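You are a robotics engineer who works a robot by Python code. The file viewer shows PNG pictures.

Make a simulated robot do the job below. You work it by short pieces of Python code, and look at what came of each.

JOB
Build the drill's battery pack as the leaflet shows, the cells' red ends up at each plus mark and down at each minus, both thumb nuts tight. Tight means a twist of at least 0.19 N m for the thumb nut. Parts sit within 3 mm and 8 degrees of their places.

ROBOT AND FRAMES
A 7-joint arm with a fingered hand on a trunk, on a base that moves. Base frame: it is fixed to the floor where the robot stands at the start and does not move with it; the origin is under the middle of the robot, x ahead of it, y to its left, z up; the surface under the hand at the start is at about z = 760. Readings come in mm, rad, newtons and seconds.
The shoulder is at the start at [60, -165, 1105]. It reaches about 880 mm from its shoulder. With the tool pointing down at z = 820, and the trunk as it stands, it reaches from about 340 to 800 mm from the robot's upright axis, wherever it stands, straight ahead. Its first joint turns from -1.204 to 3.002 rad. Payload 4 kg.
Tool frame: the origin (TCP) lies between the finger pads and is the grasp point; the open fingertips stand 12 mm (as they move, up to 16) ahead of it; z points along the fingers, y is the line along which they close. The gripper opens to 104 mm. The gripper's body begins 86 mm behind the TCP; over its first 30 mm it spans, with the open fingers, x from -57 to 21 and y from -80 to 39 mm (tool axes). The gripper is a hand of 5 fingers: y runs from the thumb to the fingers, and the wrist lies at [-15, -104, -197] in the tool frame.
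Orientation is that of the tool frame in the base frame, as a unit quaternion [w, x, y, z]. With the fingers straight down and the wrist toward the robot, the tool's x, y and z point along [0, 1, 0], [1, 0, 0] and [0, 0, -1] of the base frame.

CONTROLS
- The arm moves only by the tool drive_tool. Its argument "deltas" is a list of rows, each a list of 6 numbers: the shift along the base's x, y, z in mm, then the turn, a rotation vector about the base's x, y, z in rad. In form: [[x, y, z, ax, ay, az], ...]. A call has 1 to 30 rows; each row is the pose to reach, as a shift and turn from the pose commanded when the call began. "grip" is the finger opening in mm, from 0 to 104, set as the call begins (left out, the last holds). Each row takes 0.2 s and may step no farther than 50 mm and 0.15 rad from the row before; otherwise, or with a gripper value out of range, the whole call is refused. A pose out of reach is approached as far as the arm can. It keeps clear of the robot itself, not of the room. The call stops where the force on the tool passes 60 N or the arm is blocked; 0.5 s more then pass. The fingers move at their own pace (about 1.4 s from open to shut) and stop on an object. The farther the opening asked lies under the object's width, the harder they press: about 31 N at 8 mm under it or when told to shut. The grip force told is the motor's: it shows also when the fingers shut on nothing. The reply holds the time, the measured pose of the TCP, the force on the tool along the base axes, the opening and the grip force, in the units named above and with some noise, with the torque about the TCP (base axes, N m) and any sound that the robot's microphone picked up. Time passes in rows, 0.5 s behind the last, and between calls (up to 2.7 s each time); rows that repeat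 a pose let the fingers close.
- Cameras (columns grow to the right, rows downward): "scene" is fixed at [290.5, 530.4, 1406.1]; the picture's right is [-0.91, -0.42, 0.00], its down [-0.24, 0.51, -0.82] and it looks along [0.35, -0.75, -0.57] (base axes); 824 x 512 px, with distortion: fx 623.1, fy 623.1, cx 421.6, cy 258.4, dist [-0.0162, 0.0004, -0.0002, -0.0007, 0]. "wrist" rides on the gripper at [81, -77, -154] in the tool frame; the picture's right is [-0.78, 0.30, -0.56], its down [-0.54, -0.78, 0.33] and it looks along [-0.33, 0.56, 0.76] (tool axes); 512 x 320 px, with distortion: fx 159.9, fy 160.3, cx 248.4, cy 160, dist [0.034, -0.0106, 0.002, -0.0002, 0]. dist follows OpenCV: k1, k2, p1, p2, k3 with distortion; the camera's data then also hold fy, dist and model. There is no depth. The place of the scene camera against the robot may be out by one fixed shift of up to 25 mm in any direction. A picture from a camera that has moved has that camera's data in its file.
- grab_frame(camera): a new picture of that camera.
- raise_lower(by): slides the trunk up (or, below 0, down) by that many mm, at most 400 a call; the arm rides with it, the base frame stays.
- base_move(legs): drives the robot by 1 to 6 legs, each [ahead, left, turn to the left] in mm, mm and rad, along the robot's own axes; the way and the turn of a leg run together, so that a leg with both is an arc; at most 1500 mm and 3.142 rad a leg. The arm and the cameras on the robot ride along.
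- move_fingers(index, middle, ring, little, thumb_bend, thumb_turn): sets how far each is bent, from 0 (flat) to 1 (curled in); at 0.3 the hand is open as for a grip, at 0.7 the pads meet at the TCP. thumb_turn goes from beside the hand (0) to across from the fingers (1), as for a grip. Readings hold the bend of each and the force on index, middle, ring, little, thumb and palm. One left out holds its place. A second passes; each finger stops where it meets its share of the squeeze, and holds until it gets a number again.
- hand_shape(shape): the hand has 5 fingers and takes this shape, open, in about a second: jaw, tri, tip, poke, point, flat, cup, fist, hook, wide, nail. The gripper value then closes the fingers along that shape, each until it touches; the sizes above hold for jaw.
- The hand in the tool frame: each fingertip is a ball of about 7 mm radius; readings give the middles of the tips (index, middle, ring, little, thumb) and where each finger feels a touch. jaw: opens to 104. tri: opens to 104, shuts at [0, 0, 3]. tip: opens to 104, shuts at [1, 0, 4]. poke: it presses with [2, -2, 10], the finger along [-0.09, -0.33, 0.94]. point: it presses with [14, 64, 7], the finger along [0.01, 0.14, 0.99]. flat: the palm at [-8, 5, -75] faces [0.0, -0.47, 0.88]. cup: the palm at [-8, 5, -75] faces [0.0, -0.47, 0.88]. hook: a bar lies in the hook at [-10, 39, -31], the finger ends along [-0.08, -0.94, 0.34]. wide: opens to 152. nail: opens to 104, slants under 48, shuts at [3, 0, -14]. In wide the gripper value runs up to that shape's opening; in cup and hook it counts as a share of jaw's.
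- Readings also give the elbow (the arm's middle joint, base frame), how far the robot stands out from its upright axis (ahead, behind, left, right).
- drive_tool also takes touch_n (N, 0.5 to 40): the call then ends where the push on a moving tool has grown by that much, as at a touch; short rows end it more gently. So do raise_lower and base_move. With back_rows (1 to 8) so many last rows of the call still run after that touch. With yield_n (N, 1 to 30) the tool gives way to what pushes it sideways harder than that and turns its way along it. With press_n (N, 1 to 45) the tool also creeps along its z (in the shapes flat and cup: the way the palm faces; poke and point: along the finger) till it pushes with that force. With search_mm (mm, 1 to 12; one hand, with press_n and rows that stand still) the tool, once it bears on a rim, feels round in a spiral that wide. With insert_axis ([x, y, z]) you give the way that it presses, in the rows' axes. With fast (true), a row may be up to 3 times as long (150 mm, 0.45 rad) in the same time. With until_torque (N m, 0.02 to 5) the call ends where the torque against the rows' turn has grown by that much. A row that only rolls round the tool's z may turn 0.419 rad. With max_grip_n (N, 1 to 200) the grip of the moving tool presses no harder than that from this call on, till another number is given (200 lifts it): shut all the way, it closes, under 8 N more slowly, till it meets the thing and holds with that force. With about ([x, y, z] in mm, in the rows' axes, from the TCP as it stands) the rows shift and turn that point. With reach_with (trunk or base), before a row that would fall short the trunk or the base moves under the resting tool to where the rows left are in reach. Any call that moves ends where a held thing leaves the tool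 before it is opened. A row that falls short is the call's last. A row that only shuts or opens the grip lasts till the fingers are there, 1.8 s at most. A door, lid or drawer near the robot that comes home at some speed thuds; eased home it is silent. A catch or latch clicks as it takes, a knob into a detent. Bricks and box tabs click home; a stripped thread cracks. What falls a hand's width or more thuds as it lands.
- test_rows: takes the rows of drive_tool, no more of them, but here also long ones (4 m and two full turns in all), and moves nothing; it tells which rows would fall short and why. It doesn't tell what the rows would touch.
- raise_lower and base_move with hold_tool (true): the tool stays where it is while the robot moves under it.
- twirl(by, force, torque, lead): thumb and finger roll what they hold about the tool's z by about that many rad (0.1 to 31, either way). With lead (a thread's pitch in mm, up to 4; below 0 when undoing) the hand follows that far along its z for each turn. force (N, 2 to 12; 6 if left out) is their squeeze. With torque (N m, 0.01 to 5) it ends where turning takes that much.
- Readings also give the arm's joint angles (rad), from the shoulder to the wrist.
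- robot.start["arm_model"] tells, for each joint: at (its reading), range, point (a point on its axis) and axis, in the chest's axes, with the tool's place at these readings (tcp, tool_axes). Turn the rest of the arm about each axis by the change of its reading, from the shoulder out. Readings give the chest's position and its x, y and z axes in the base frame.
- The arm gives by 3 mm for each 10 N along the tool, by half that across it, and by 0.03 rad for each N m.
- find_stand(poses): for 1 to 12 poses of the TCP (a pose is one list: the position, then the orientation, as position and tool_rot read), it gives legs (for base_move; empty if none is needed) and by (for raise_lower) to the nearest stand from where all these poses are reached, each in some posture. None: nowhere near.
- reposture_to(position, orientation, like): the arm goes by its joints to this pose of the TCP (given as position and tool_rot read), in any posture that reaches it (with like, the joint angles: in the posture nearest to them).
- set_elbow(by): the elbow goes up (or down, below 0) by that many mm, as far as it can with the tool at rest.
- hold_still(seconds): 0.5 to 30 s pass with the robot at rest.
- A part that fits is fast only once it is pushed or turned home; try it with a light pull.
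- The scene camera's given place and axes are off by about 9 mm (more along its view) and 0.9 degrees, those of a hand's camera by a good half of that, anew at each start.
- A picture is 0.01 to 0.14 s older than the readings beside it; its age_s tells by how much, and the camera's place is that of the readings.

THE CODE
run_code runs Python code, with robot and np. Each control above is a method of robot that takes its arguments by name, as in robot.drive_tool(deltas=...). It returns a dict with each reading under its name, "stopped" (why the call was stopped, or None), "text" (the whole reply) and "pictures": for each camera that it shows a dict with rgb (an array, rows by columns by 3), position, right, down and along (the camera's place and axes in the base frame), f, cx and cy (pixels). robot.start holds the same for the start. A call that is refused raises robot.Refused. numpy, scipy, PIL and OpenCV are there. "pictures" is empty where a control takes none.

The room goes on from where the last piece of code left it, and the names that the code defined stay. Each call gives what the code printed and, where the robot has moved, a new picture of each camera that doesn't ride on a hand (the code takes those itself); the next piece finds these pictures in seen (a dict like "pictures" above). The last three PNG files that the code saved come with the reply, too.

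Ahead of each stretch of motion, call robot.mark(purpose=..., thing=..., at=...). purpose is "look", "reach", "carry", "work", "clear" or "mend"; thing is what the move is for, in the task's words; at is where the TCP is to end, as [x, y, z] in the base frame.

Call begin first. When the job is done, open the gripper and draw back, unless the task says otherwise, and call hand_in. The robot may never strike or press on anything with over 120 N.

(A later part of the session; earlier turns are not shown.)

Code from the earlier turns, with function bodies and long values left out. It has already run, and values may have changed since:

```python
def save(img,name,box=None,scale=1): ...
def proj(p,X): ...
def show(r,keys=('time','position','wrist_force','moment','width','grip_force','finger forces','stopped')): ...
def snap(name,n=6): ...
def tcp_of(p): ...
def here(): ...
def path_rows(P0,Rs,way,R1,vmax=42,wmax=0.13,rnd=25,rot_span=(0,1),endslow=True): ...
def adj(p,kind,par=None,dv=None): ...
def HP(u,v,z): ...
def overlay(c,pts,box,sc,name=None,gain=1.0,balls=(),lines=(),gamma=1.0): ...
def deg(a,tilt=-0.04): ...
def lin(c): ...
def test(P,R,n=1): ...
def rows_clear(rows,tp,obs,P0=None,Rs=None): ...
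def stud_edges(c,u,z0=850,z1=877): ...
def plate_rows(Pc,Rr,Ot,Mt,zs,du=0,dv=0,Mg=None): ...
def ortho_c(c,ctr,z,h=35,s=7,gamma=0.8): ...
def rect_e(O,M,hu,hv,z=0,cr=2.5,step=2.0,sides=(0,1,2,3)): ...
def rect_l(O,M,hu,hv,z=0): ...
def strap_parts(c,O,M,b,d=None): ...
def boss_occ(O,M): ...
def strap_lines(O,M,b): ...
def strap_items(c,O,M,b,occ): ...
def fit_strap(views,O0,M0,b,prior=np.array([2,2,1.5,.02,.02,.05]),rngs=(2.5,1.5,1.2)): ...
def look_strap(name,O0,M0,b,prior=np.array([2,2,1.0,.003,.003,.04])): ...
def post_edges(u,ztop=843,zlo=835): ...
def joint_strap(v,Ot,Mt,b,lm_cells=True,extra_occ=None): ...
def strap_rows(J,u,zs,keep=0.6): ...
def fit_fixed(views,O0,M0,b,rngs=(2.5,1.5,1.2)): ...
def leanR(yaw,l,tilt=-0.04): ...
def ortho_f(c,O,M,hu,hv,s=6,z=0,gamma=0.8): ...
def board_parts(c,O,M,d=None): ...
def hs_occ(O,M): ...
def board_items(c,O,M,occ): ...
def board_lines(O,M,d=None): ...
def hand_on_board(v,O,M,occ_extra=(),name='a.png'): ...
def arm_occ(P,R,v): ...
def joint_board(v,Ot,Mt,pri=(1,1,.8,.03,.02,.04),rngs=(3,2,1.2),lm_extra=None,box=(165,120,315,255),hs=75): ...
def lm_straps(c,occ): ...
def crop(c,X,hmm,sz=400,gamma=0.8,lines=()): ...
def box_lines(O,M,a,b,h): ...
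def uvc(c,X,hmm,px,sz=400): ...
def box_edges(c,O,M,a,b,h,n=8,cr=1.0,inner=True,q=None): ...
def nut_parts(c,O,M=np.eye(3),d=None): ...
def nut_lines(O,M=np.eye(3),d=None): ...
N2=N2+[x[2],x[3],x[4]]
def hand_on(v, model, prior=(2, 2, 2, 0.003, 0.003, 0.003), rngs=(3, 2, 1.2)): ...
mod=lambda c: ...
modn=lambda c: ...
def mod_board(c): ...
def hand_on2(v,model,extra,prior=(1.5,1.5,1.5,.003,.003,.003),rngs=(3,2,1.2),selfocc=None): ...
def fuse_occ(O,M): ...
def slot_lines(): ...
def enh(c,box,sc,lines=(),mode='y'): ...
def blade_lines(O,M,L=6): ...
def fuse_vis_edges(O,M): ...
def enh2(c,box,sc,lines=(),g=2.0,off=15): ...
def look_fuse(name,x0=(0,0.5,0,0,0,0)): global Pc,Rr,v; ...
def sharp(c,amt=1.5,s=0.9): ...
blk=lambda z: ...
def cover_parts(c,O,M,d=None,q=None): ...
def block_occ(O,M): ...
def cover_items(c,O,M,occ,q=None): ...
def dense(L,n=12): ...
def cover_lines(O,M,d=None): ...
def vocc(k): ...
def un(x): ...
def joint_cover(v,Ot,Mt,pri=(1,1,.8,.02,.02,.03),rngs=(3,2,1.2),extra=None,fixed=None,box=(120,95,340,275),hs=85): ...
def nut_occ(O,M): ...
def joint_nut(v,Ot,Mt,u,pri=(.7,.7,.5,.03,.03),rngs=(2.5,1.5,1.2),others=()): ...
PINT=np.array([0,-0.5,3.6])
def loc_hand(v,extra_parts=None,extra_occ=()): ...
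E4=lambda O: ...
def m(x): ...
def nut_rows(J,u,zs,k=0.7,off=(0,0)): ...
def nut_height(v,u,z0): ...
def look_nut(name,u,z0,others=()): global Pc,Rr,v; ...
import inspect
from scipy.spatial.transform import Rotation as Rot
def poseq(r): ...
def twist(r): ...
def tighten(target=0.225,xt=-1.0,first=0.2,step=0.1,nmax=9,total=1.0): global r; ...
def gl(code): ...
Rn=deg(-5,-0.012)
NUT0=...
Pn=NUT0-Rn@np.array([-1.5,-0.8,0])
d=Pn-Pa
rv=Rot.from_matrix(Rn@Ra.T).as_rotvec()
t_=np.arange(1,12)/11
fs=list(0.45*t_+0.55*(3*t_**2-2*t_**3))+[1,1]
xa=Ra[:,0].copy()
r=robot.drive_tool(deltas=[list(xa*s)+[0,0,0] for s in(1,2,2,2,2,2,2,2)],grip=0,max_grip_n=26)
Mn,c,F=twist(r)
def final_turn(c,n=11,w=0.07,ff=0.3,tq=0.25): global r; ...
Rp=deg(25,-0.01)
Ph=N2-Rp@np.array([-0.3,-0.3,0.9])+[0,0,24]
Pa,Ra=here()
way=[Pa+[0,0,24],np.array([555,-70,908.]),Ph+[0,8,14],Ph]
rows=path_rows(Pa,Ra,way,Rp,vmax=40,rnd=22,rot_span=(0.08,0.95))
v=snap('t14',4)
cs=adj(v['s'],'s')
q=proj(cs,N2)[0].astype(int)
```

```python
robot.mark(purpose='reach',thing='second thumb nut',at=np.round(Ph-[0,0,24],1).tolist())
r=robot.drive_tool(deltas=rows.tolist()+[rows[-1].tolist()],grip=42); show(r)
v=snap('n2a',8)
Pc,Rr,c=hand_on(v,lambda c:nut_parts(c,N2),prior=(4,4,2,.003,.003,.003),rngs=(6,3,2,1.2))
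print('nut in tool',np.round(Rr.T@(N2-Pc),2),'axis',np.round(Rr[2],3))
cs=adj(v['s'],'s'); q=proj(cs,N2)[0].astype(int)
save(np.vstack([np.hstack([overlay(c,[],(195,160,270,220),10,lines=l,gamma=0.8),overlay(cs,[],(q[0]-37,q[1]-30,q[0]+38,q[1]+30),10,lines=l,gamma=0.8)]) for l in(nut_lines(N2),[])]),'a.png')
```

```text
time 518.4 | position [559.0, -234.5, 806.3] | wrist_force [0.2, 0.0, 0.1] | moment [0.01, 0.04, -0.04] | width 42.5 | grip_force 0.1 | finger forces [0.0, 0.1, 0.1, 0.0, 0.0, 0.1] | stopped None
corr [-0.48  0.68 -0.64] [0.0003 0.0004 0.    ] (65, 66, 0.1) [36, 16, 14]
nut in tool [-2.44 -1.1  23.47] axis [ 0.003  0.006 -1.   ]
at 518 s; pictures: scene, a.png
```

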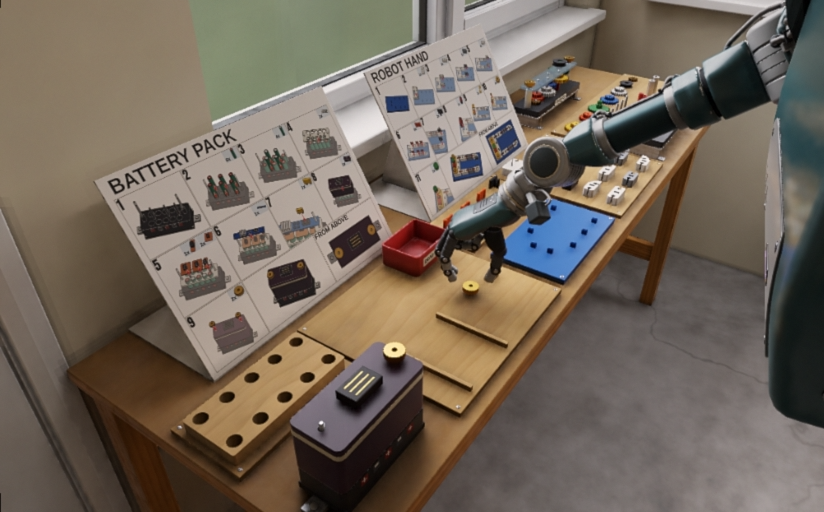

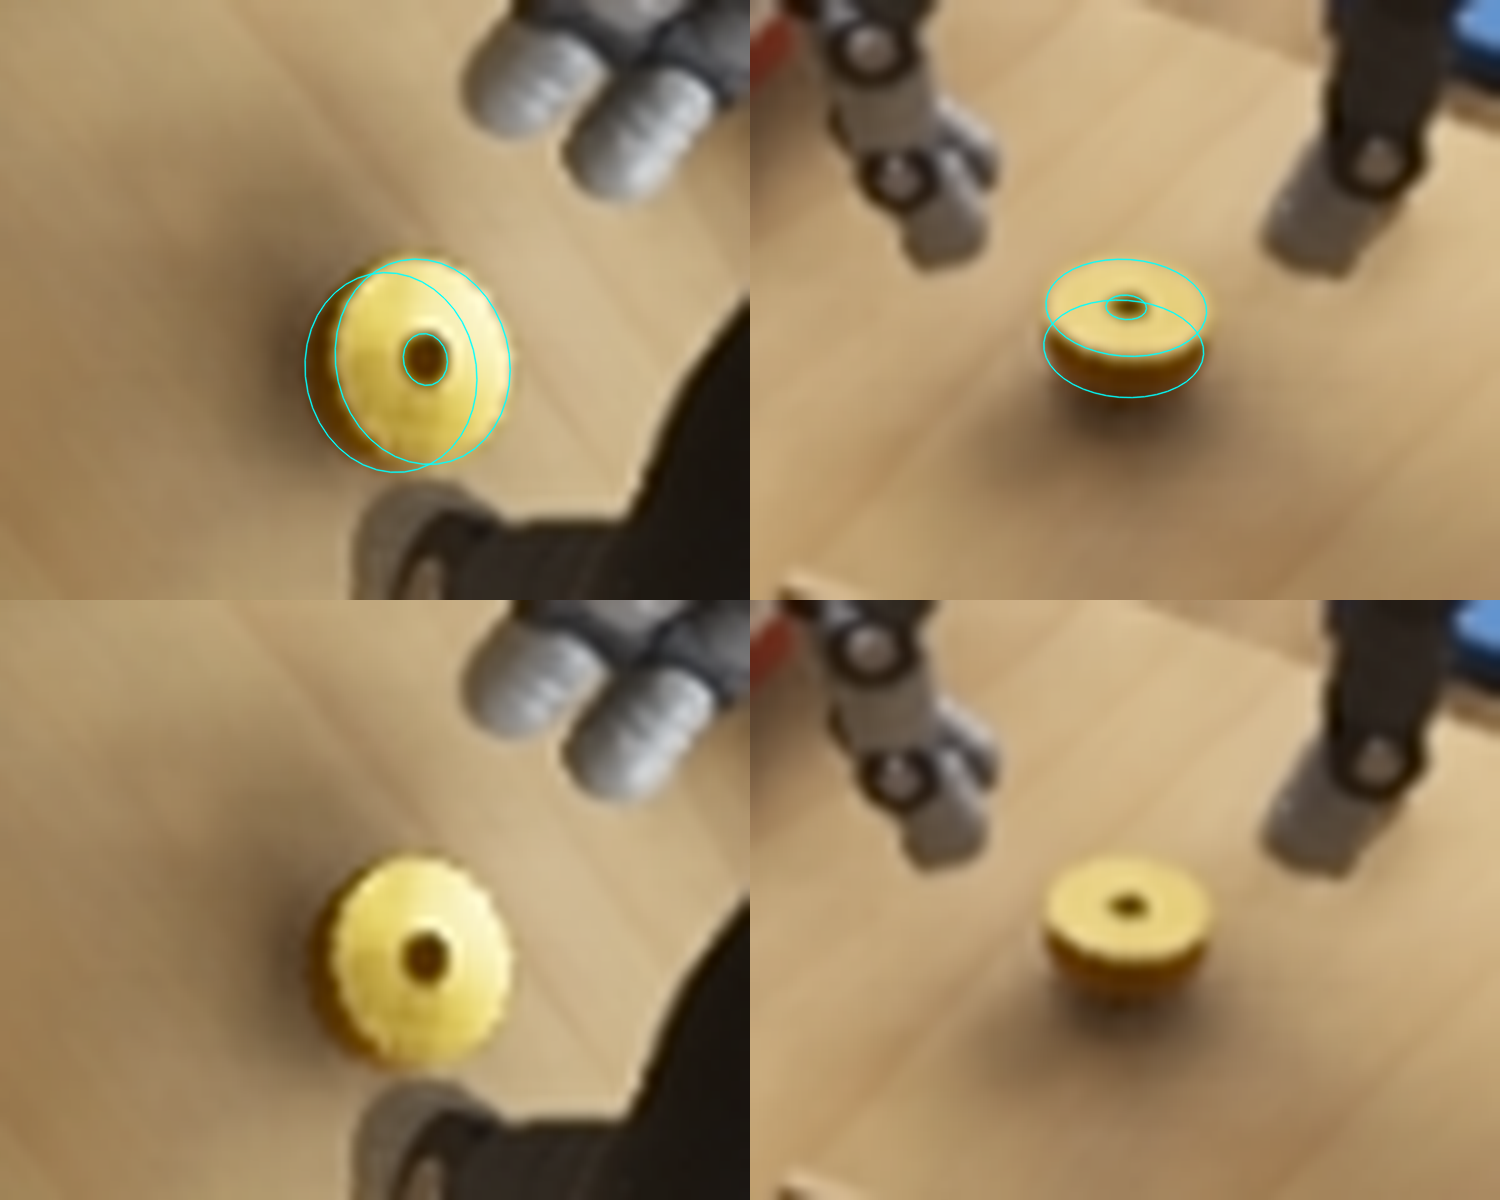

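```python
d=Rr@(Rr.T@(N2-Pc)-np.array([-0.5,-0.3,1.0])); print(d)
rows=[list(np.r_[d[:2]*min(1,f*1.8),d[2]*f])+[0,0,0] for f in(0.22,0.44,0.64,0.8,0.92,1,1)]
r=robot.drive_tool(deltas=rows,grip=35,touch_n=2.5); show(r)
v=snap('n2b',8)
Pc,Rr,c=hand_on(v,lambda c:nut_parts(c,N2),prior=(2,2,1.5,.003,.003,.003),rngs=(4,2,1.2))
print('nut in tool',np.round(Rr.T@(N2-Pc),2),'axis',np.round(Rr[2],3))
cs=adj(v['s'],'s'); q=proj(cs,N2)[0].astype(int)
save(np.vstack([np.hstack([overlay(c,[],(205,160,280,220),10,lines=l,gamma=0.8),overlay(cs,[],(q[0]-37,q[1]-30,q[0]+38,q[1]+30),10,lines=l,gamma=0.8)]) for l in(nut_lines(N2),[])]),'a.png')
```

```text
[ -0.15110023  -1.97077934 -22.47666978]
time 520.0 | position [559.1, -236.8, 783.8] | wrist_force [-1.0, -1.0, -0.7] | moment [0.0, -0.03, 0.0] | width 35.0 | grip_force 0.0 | finger forces [0.0, 0.0, 0.1, 0.1, 0.0, 0.0] | stopped None
corr [-0.47  1.04 -0.33] [0.0002 0.0004 0.0002] (63, 63, 0.17) [36, 16, 11]
nut in tool [-1.35 -0.61  0.99] axis [ 0.003  0.005 -1.   ]
at 520 s; pictures: scene, a.png
```

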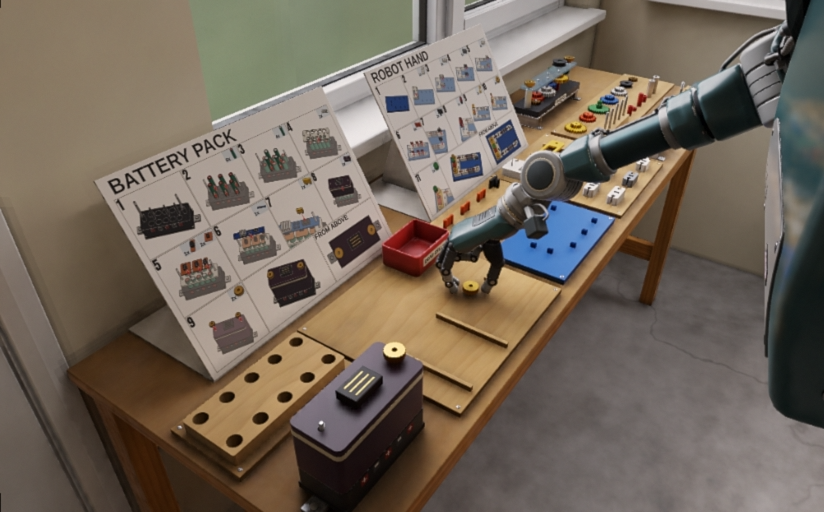

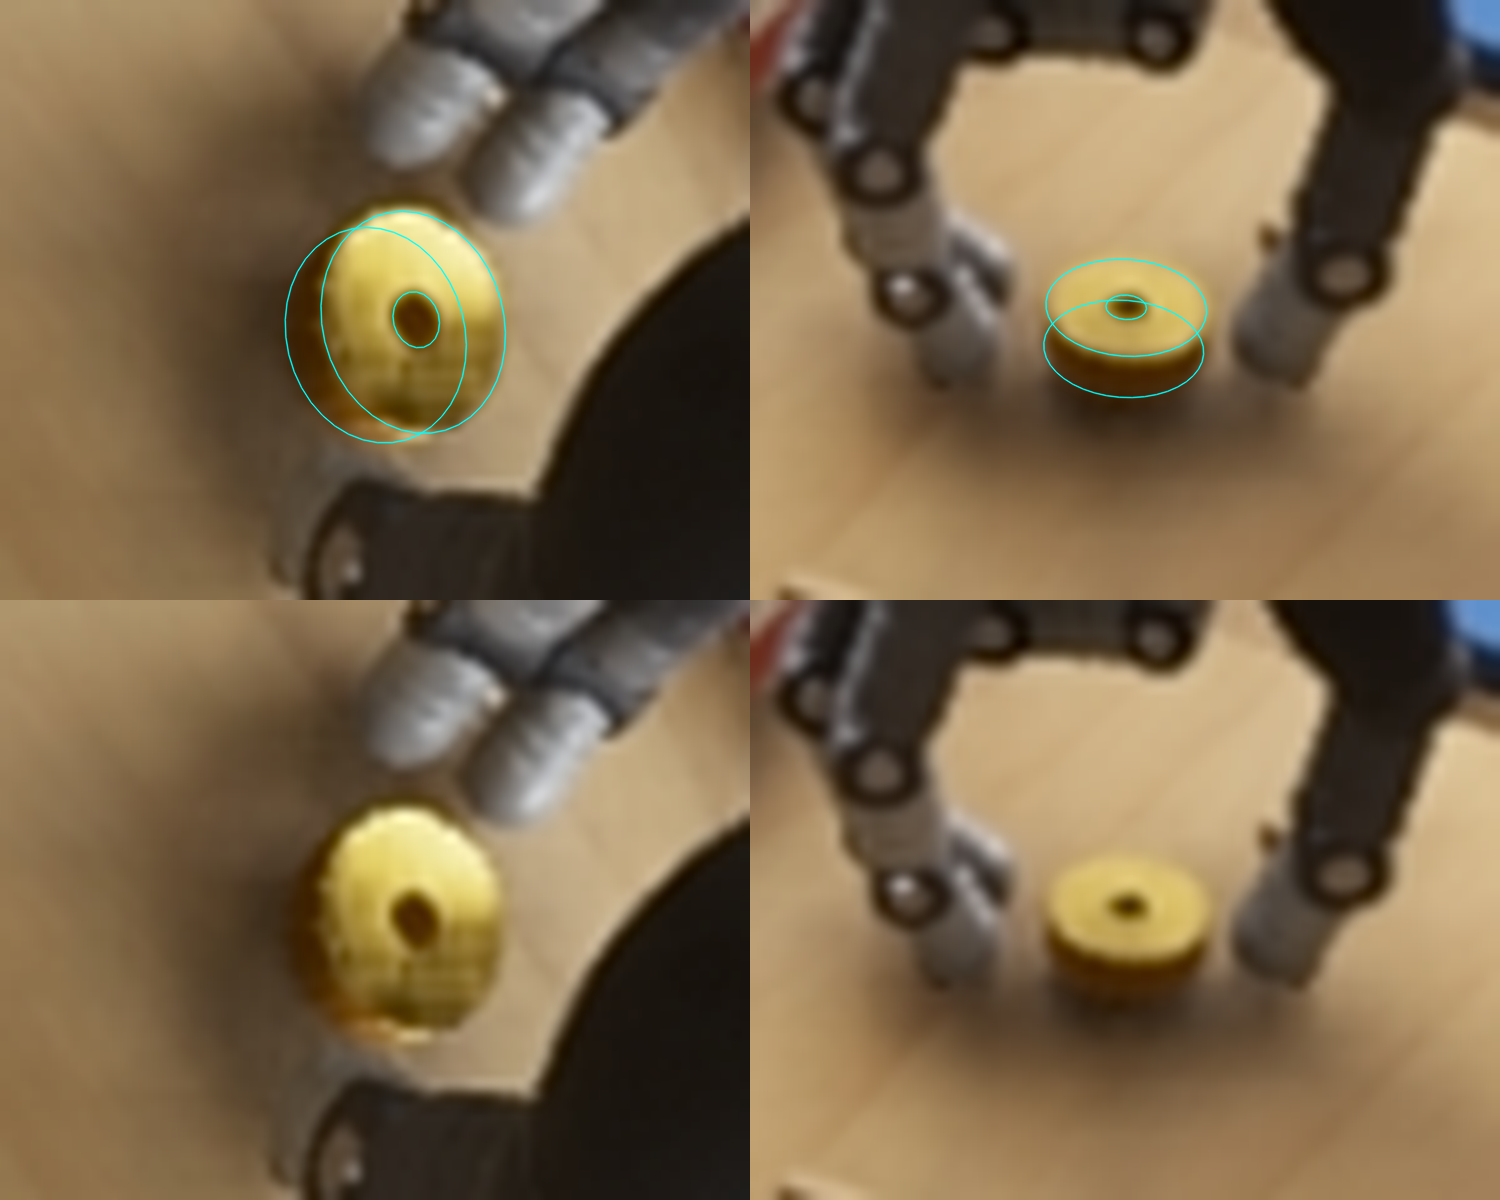

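```python
Mt=Rr.T.copy()
r=robot.drive_tool(deltas=[[0,0,-0.4,0,0,0]]*8,grip=0,max_grip_n=10); show(r); print([r['fingertips'][i] for i in(0,1,4)],r.get('touch'))
ff=r['finger forces']
if min(ff[0],ff[1])>1.5 and ff[4]>4:
    robot.mark(purpose='carry',thing='second thumb nut',at=np.round(HP(-64,0,889),1).tolist())
    r=robot.drive_tool(deltas=[[0,0,s,0,0,0] for s in(2,6,12,18,22)]); show(r); print([r['fingertips'][i] for i in(0,1,4)],r.get('touch'))
v=snap('n2c',6); P,R=tcp_of(v['w']); cw=adj(v['w'],'w'); Ot=np.array([-0.9,-0.2,0.6]); O=P+R@Ot
cs=adj(v['s'],'s'); q=proj(cs,O)[0].astype(int)
save(np.vstack([np.hstack([overlay(cw,[],(205,160,280,220),10,lines=l,gamma=0.8),overlay(cs,[],(q[0]-37,q[1]-30,q[0]+38,q[1]+30),10,lines=l,gamma=0.8)]) for l in(nut_lines(O),[])]),'a.png')
```

```text
time 522.6 | position [557.9, -237.3, 783.8] | wrist_force [-0.1, 0.1, -0.7] | moment [-0.01, 0.03, -0.03] | width 17.9 | grip_force 7.1 | finger forces [3.0, 3.4, 0.0, 0.1, 6.3, 0.0] | stopped None
   >> mean force: [-0.21, -0.05, 0.37] / touch: [[7.2, 9.6, 4.0], [-8.5, 11.0, 4.5], -, -, [-1.4, -13.0, 3.2]]
[[9.2, 15.6, 3.6], [-9.2, 15.8, 3.2], [-0.5, -18.9, 2.8]] [[7.2, 9.6, 4.0], [-8.5, 11.0, 4.5], None, None, [-1.4, -13.0, 3.2]]
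time 523.9 | position [558.7, -236.6, 806.5] | wrist_force [-0.1, -0.3, -0.2] | moment [-0.01, 0.01, -0.02] | width 18.1 | grip_force 7.2 | finger forces [2.8, 3.4, 0.1, 0.0, 6.2, 0.1] | stopped None
   >> touch: [[7.0, 10.8, 4.1], [-8.8, 10.2, 3.8], -, -, [-0.7, -13.6, 3.6]]
[[9.2, 15.6, 3.6], [-9.2, 15.8, 3.2], [-0.5, -18.9, 2.8]] [[7.0, 10.8, 4.1], [-8.8, 10.2, 3.8], None, None, [-0.7, -13.6, 3.6]]
at 524 s; pictures: scene, a.png
```

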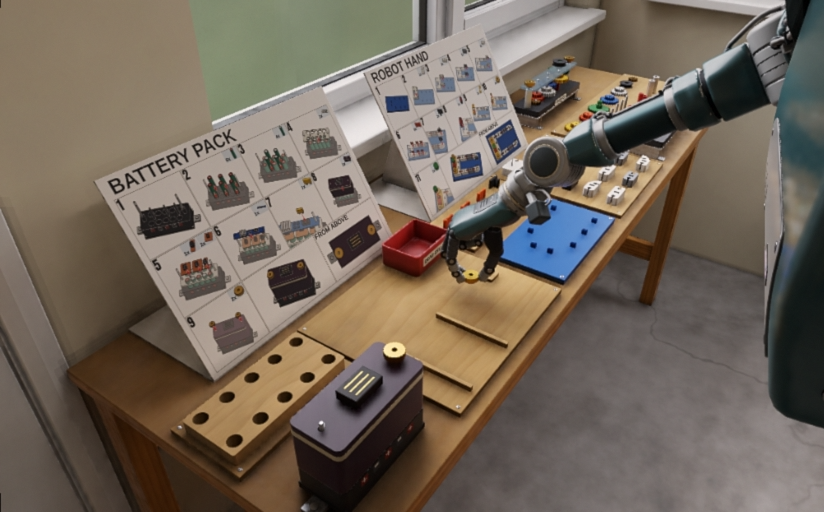

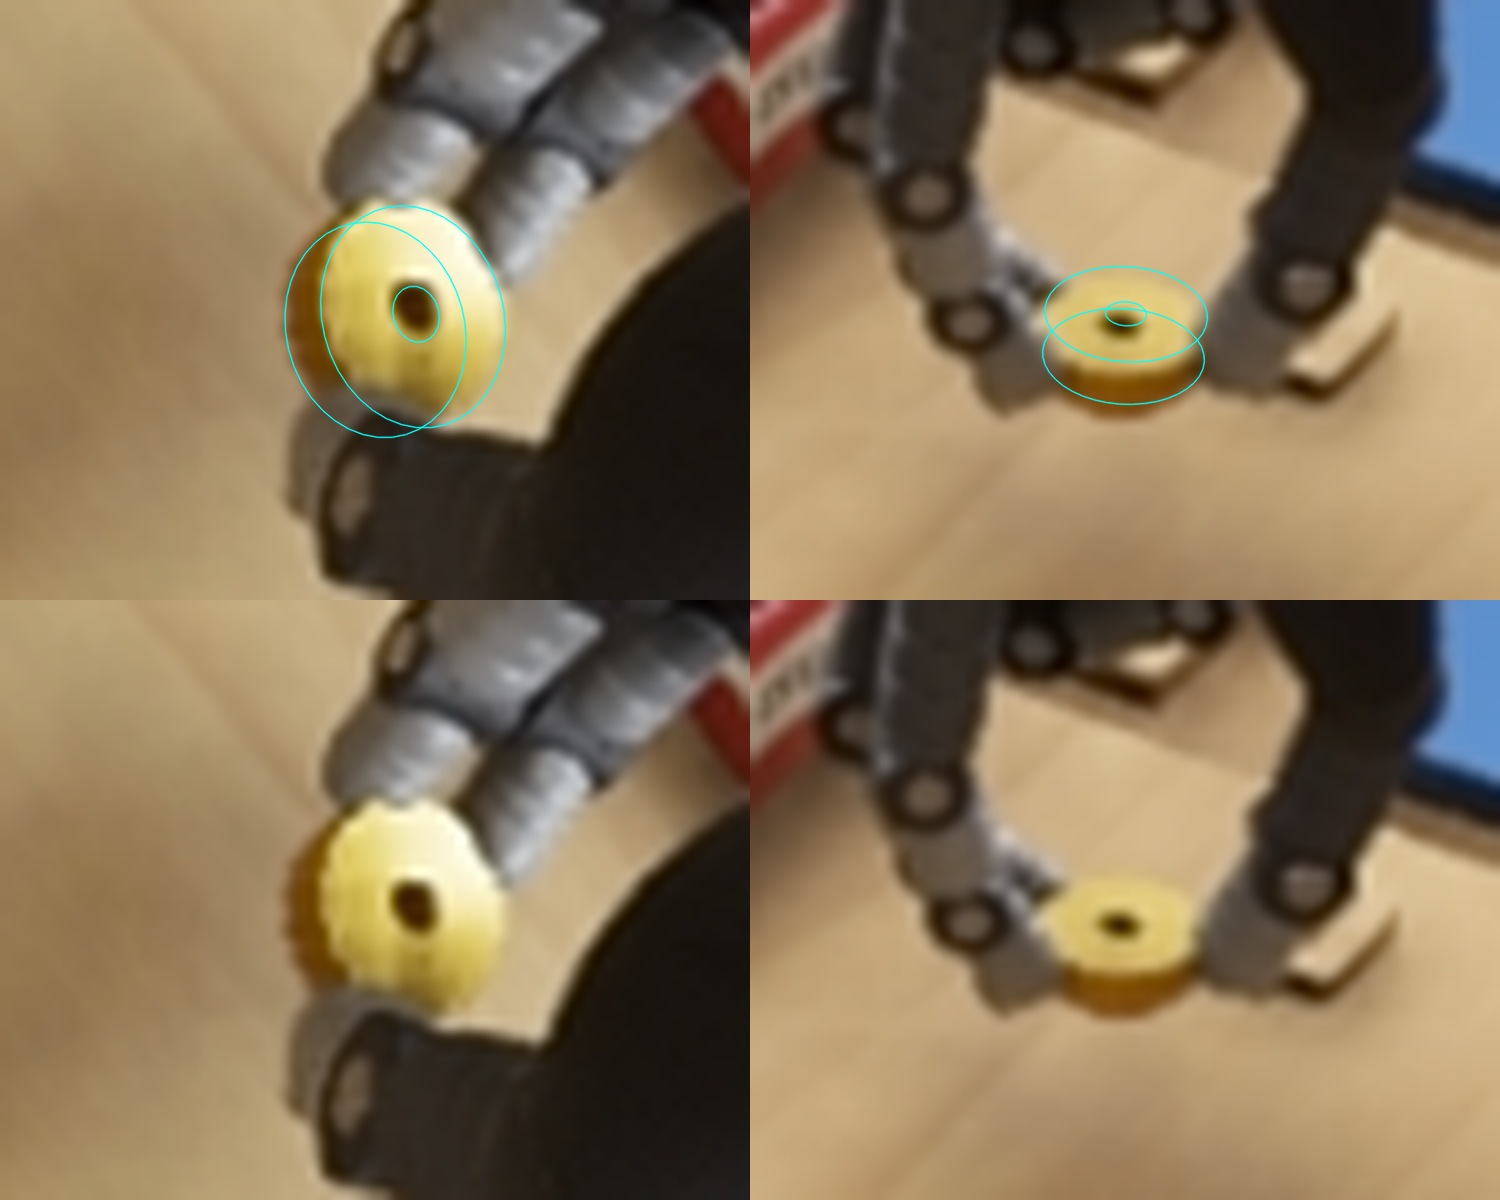

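```python
Ot=np.array([-0.8,0.5,0.6])
Rs2=deg(66,-0.005)
Ps=HP(-64,0,900)-Rs2@Ot-np.array([-0.7,1.5,0.3])
Pa,Ra=here()
way=[Pa+[0,4,28],np.array([553,-60,912.]),Ps+[-3,-22,15],Ps]
rows=path_rows(Pa,Ra,way,Rs2,vmax=23,rnd=40,rot_span=(0.05,0.92))
print(len(rows),np.round(rows[:,:3]+Pa,0).tolist(),np.round(rows[-1,3:],3))
t_=robot.test_rows(deltas=rows.tolist())['text']; print(t_)
if 'every row is in reach' in t_:
    rr=rows.tolist()+([rows[-1].tolist()] if len(rows)<30 else [])
    r=robot.drive_tool(deltas=rr); show(r); print([r['fingertips'][i] for i in(0,1,4)])
    v=snap('n2d',12)
    J=joint_nut(v,Ot,Mt,-64,others=[nut_occ(HP(64,0,883.6),np.eye(3))])
```

```text
26 [[558.0, -235.0, 813.0], [558.0, -233.0, 823.0], [558.0, -227.0, 834.0], [558.0, -215.0, 841.0], [557.0, -201.0, 848.0], [557.0, -185.0, 855.0], [556.0, -168.0, 863.0], [556.0, -150.0, 871.0], [555.0, -131.0, 879.0], [555.0, -112.0, 888.0], [554.0, -92.0, 897.0], [554.0, -71.0, 905.0], [554.0, -49.0, 910.0], [556.0, -27.0, 912.0], [557.0, -4.0, 913.0], [559.0, 17.0, 913.0], [560.0, 39.0, 914.0], [562.0, 59.0, 914.0], [563.0, 79.0, 914.0], [565.0, 98.0, 914.0], [566.0, 115.0, 915.0], [567.0, 131.0, 915.0], [568.0, 145.0, 914.0], [570.0, 156.0, 910.0], [571.0, 165.0, 905.0], [572.0, 172.0, 900.0]] [-0.002 -0.002  0.716]
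every row is in reach
fingertips at the last pose, as now bent (base frame): [[573.0, 187.0, 896.0], [588.0, 178.0, 896.0], [590.0, 151.0, 965.0], [599.0, 144.0, 970.0], [562.0, 155.0, 897.0]]
time 530.2 | position [571.8, 170.4, 899.4] | wrist_force [0.1, 0.7, -0.6] | moment [0.01, 0.01, -0.01] | width 18.8 | grip_force 7.6 | finger forces [3.0, 3.7, 0.0, 0.1, 6.5, 0.0] | stopped None
   >> touch: [[6.0, 9.9, 4.2], [-7.2, 11.8, 4.3], -, -, [-2.6, -13.1, 2.0]]
[[8.8, 13.5, 4.6], [-9.2, 15.8, 3.2], [-1.1, -18.1, 1.8]]
hand corr [-0.65  1.1  -0.39] [-0.0002 -0.0073 -0.0013] (327, 331, 0.17) n lm [102, 43, 7, 37, 20, 21] [28, 16, 9] [24, 16, 8]
in tool [-1.65  0.52  0.84] axis [-0.011  0.026 -1.   ] | top vs stud [  0.3    0.45 899.83] axis [-0.005  0.013  1.   ] bottom [  0.37   0.28 886.53]
at 530 s; pictures: scene, a.png
```

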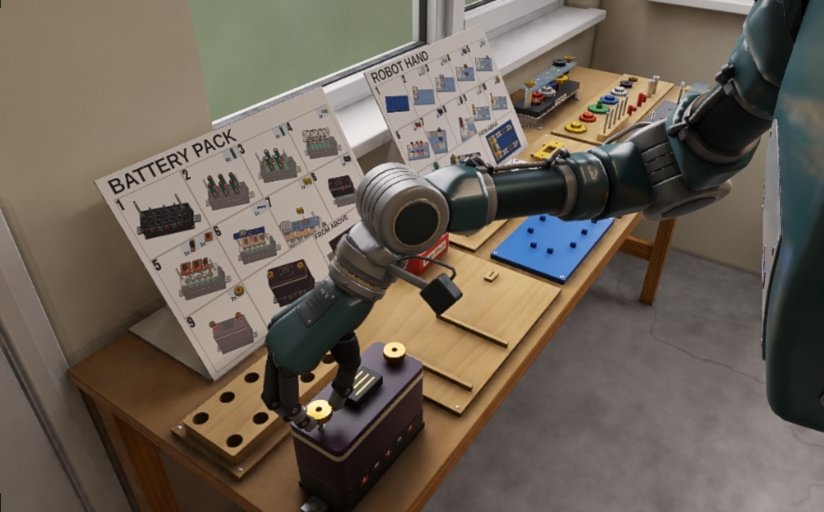

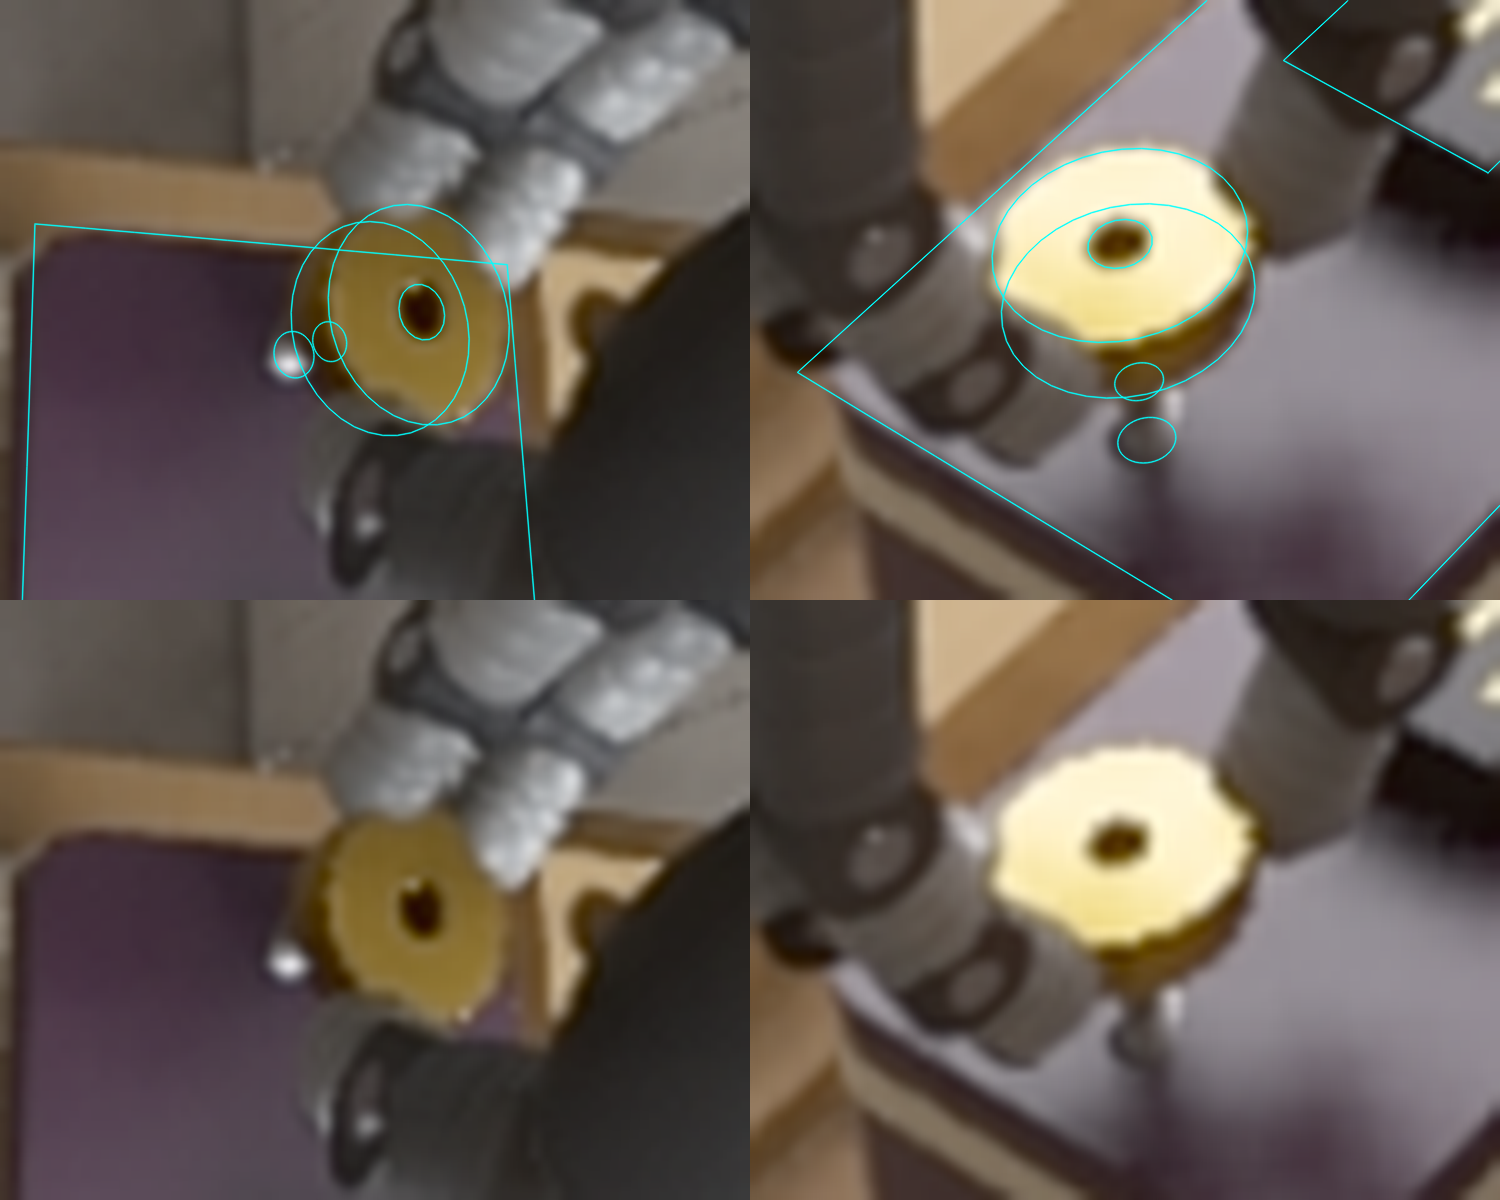

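```python
rows=nut_rows(J,-64,[898.2,896.4,894.8,893.4,892.2,891,889.9,888.8,887.7,886.6])
print(np.round(rows[0],3),np.round(rows[-1],3))
r=robot.drive_tool(deltas=rows,touch_n=2.2); show(r); print([r['fingertips'][i] for i in(0,1,4)])
v=snap('n2e',12)
J=joint_nut(v,J[2],J[3],-64,others=[nut_occ(HP(64,0,883.6),np.eye(3))])
```

```text
[-0.352  0.376 -1.641  0.002 -0.009  0.   ] [ -0.352   0.376 -13.241   0.002  -0.009   0.   ]
time 532.9 | position [571.6, 170.4, 890.8] | wrist_force [-1.7, 0.9, 0.7] | moment [-0.02, 0.01, -0.05] | width 18.2 | grip_force 8.2 | finger forces [3.6, 4.0, 0.0, 0.0, 7.8, 0.0] | stopped stopped in row 10: the force on the tool changed by as much as was asked; the commanded pose now lies on the row's line, as far along as the tool got
   >> touch: [[5.7, 9.6, 3.9], [-6.5, 10.9, 4.1], -, -, [-1.0, -13.1, 2.4]] / stopped in row 10: the force on the tool changed by as much as was asked; the commanded pose now lies on the row's line, as far along as the tool got
[[8.8, 14.8, 3.8], [-7.7, 16.1, 3.8], [0.0, -17.7, 2.5]]
hand corr [-0.32  0.78 -0.86] [ 0.0007 -0.0065 -0.0015] (320, 324, 0.17) n lm [104, 41, 7, 33, 20, 20] [27, 16, 8] [24, 16, 8]
in tool [-1.05  0.56  1.23] axis [ 0.007  0.02  -1.   ] | top vs stud [ -0.1   -0.75 888.43] axis [-0.008 -0.018  1.   ] bottom [  0.    -0.51 875.13]
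at 533 s; pictures: scene, a.png
```

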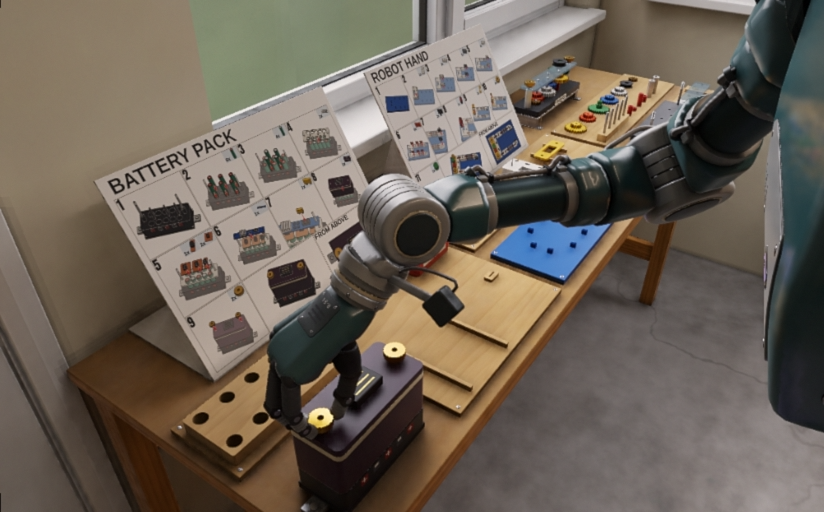

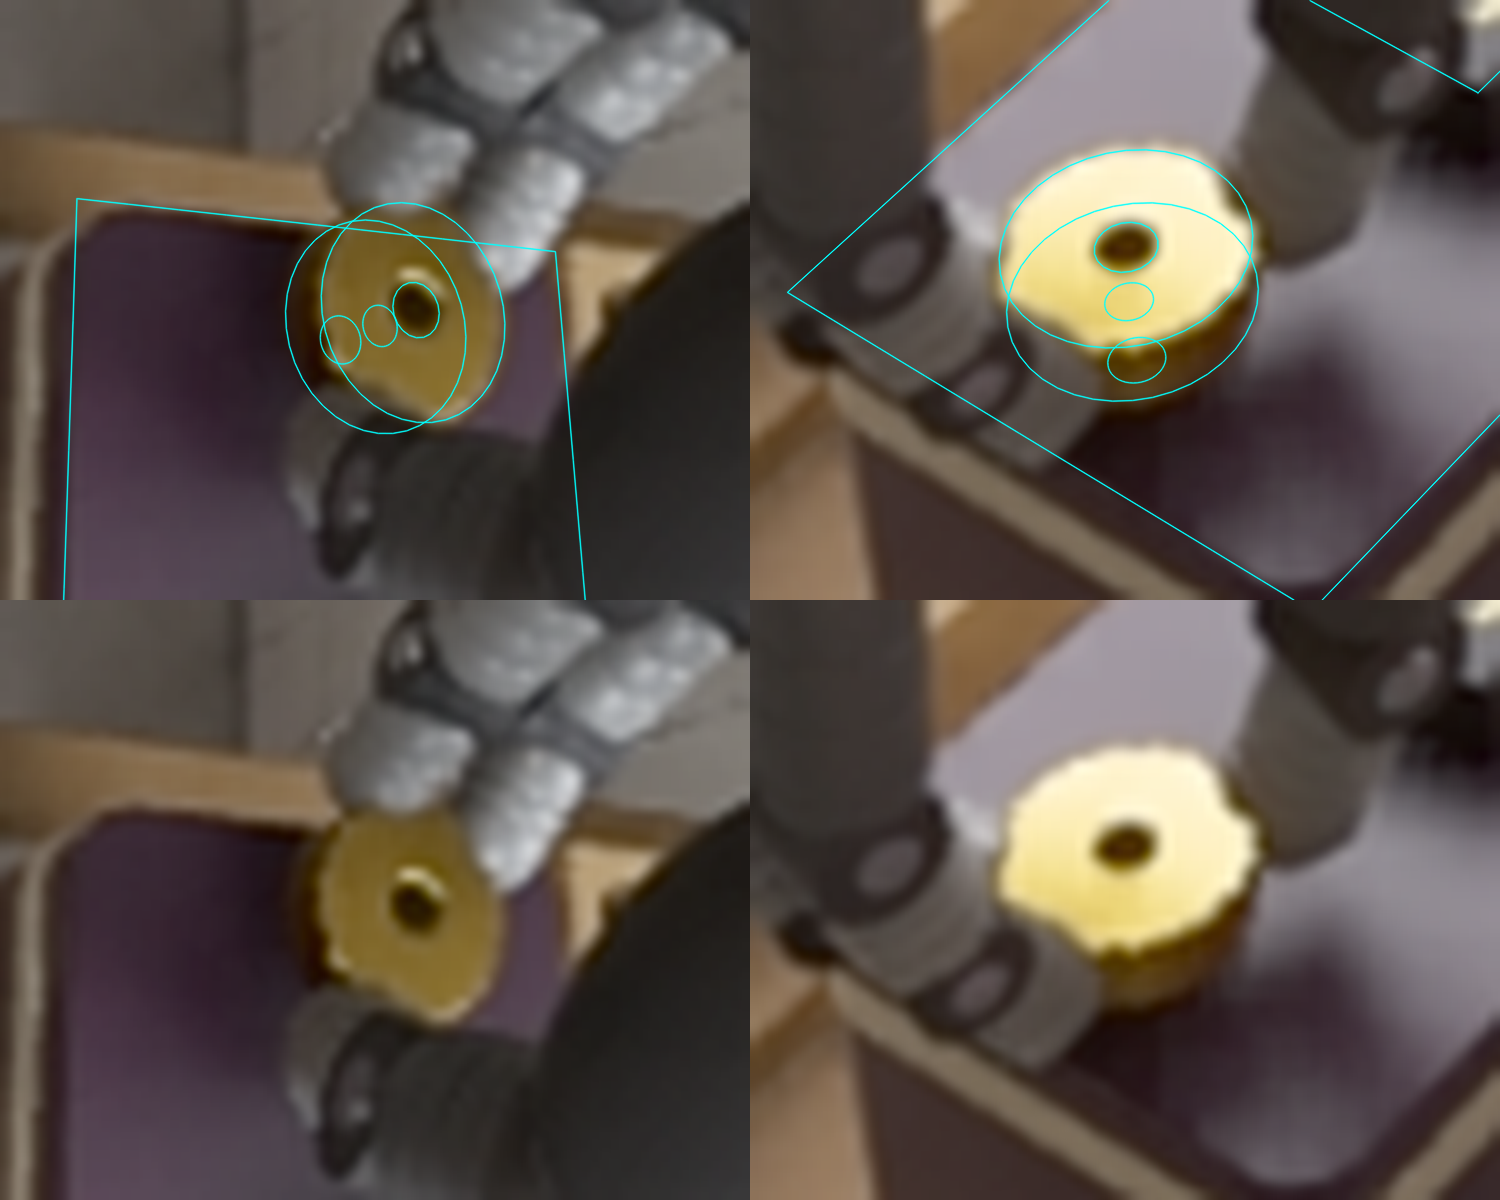

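```python
print(r["joints allow a turn about the tool's z of"])
Pa,Ra=poseq(r); ab=Ra@np.array([0.0,-1.2,0]); ab[2]=0
robot.mark(purpose='work',thing='second thumb nut',at=np.round(Pa-[0,0,1],1).tolist())
t_=np.arange(1,14)/13; fs=0.6*t_+0.4*(3*t_**2-2*t_**3)
rows=[[0,0,0,0,0,-1.3*f] for f in fs]
r=robot.drive_tool(deltas=rows,about=ab.tolist(),press_n=2.5); show(r); print([r['fingertips'][i] for i in(0,1,4)])
z=look_nut('n2f',-64,887.6,others=[nut_occ(HP(64,0,883.6),np.eye(3))])
```

```text
[2.094, -3.491]
time 535.9 | position [570.7, 170.1, 888.4] | wrist_force [-1.6, 4.7, 1.4] | moment [0.0, -0.01, 0.04] | width 18.8 | grip_force 9.8 | finger forces [4.7, 4.4, 0.0, 0.0, 10.1, 0.0] | stopped None
   >> touch: [[5.7, 10.6, 3.9], [-7.8, 9.5, 2.9], -, -, [-1.0, -13.3, 3.3]]
[[7.6, 15.3, 3.7], [-8.7, 15.0, 2.7], [0.0, -17.7, 2.5]]
nut top z (scene) 887.50 [ 0.01 -0.01] (13, 13, 0.21)
corr [ 1.7   0.54 -1.09] [-0.0023 -0.0027  0.0005] (245, 249, 0.09) [115, 21, 14, 23, 25, 26, 16, 9]
nut in tool [-0.83  0.54  0.87] axis in tool [-0.003  0.018 -1.   ]
at 536 s; pictures: scene, a.png
```

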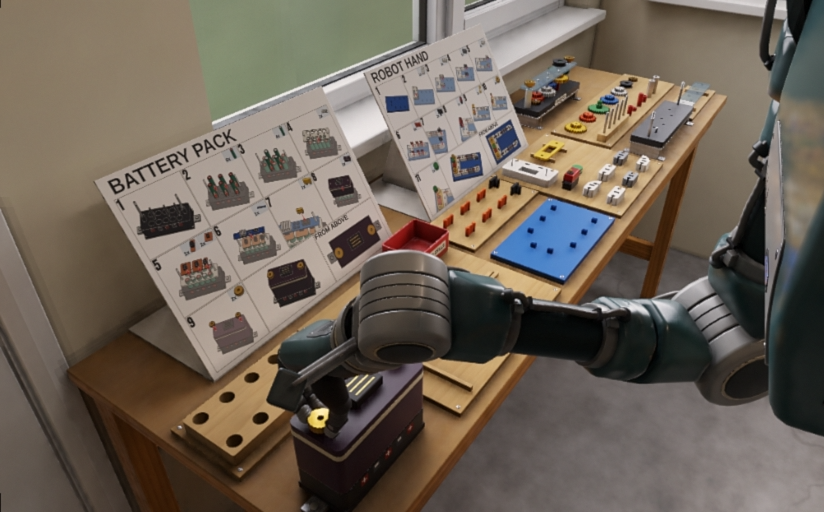

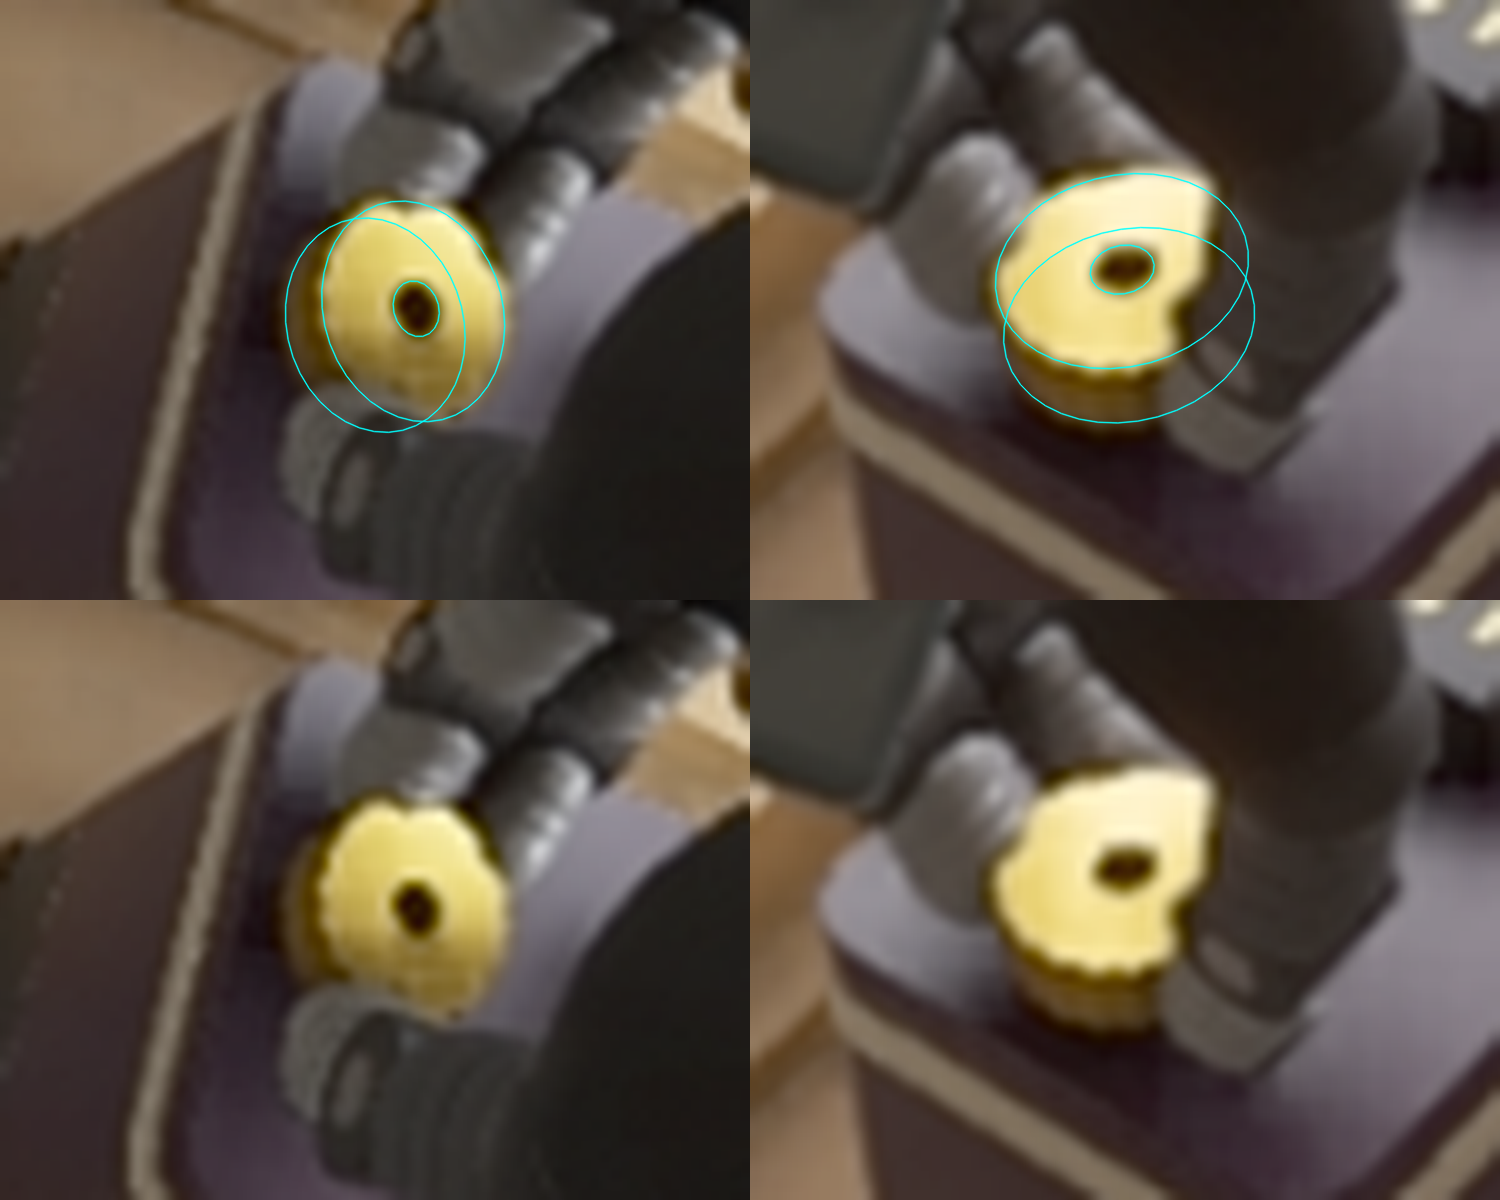

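```python
RN=[nut_occ(HP(64,0,883.6),np.eye(3))]
Pa,Ra=poseq(r)
Rt=deg(12,-0.01); rv=Rot.from_matrix(Rt@Ra.T).as_rotvec(); print(rv)
robot.mark(purpose='clear',thing='second thumb nut',at=np.round(Pa+[0,0,19],1).tolist())
rows=[[0]*6,[0]*6]+[[0,1.2*f,19*f]+list(rv*g) for f,g in((0.15,0.05),(0.45,0.3),(0.8,0.68),(1,1))]
r=robot.drive_tool(deltas=rows,grip=38); show(r)
robot.mark(purpose='reach',thing='second thumb nut',at=np.round(Pa,1).tolist())
r=robot.hand_shape(shape='tip'); show(r)
z=look_nut('n2g',-64,887.5,others=RN)
```

```text
[-0.00031133  0.00571121  0.36524693]
time 538.9 | position [571.5, 172.4, 905.9] | wrist_force [1.2, 0.9, 1.6] | moment [-0.01, -0.01, -0.01] | width 37.9 | grip_force 0.1 | finger forces [0.1, 0.0, 0.1, 0.0, 0.1, 0.0] | stopped None
time 539.8 | position [571.5, 172.3, 905.8] | wrist_force [-0.3, 0.7, 0.1] | moment [0.02, -0.04, -0.01] | width 96.9 | grip_force 0.0 | finger forces [0.0, 0.0, 0.0, 0.0, 0.0, 0.1] | stopped None
nut top z (scene) 887.54 [ 0.06 -0.06] (52, 52, 0.2)
corr [0.24 1.58 0.3 ] [-0.0029 -0.0033 -0.004 ] (240, 249, 0.1) [88, 26, 20, 24, 25, 36, 16, 14]
nut in tool [-1.79  0.73 18.75] axis in tool [-0.013  0.014 -1.   ]
at 551 s; pictures: scene, a.png
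```

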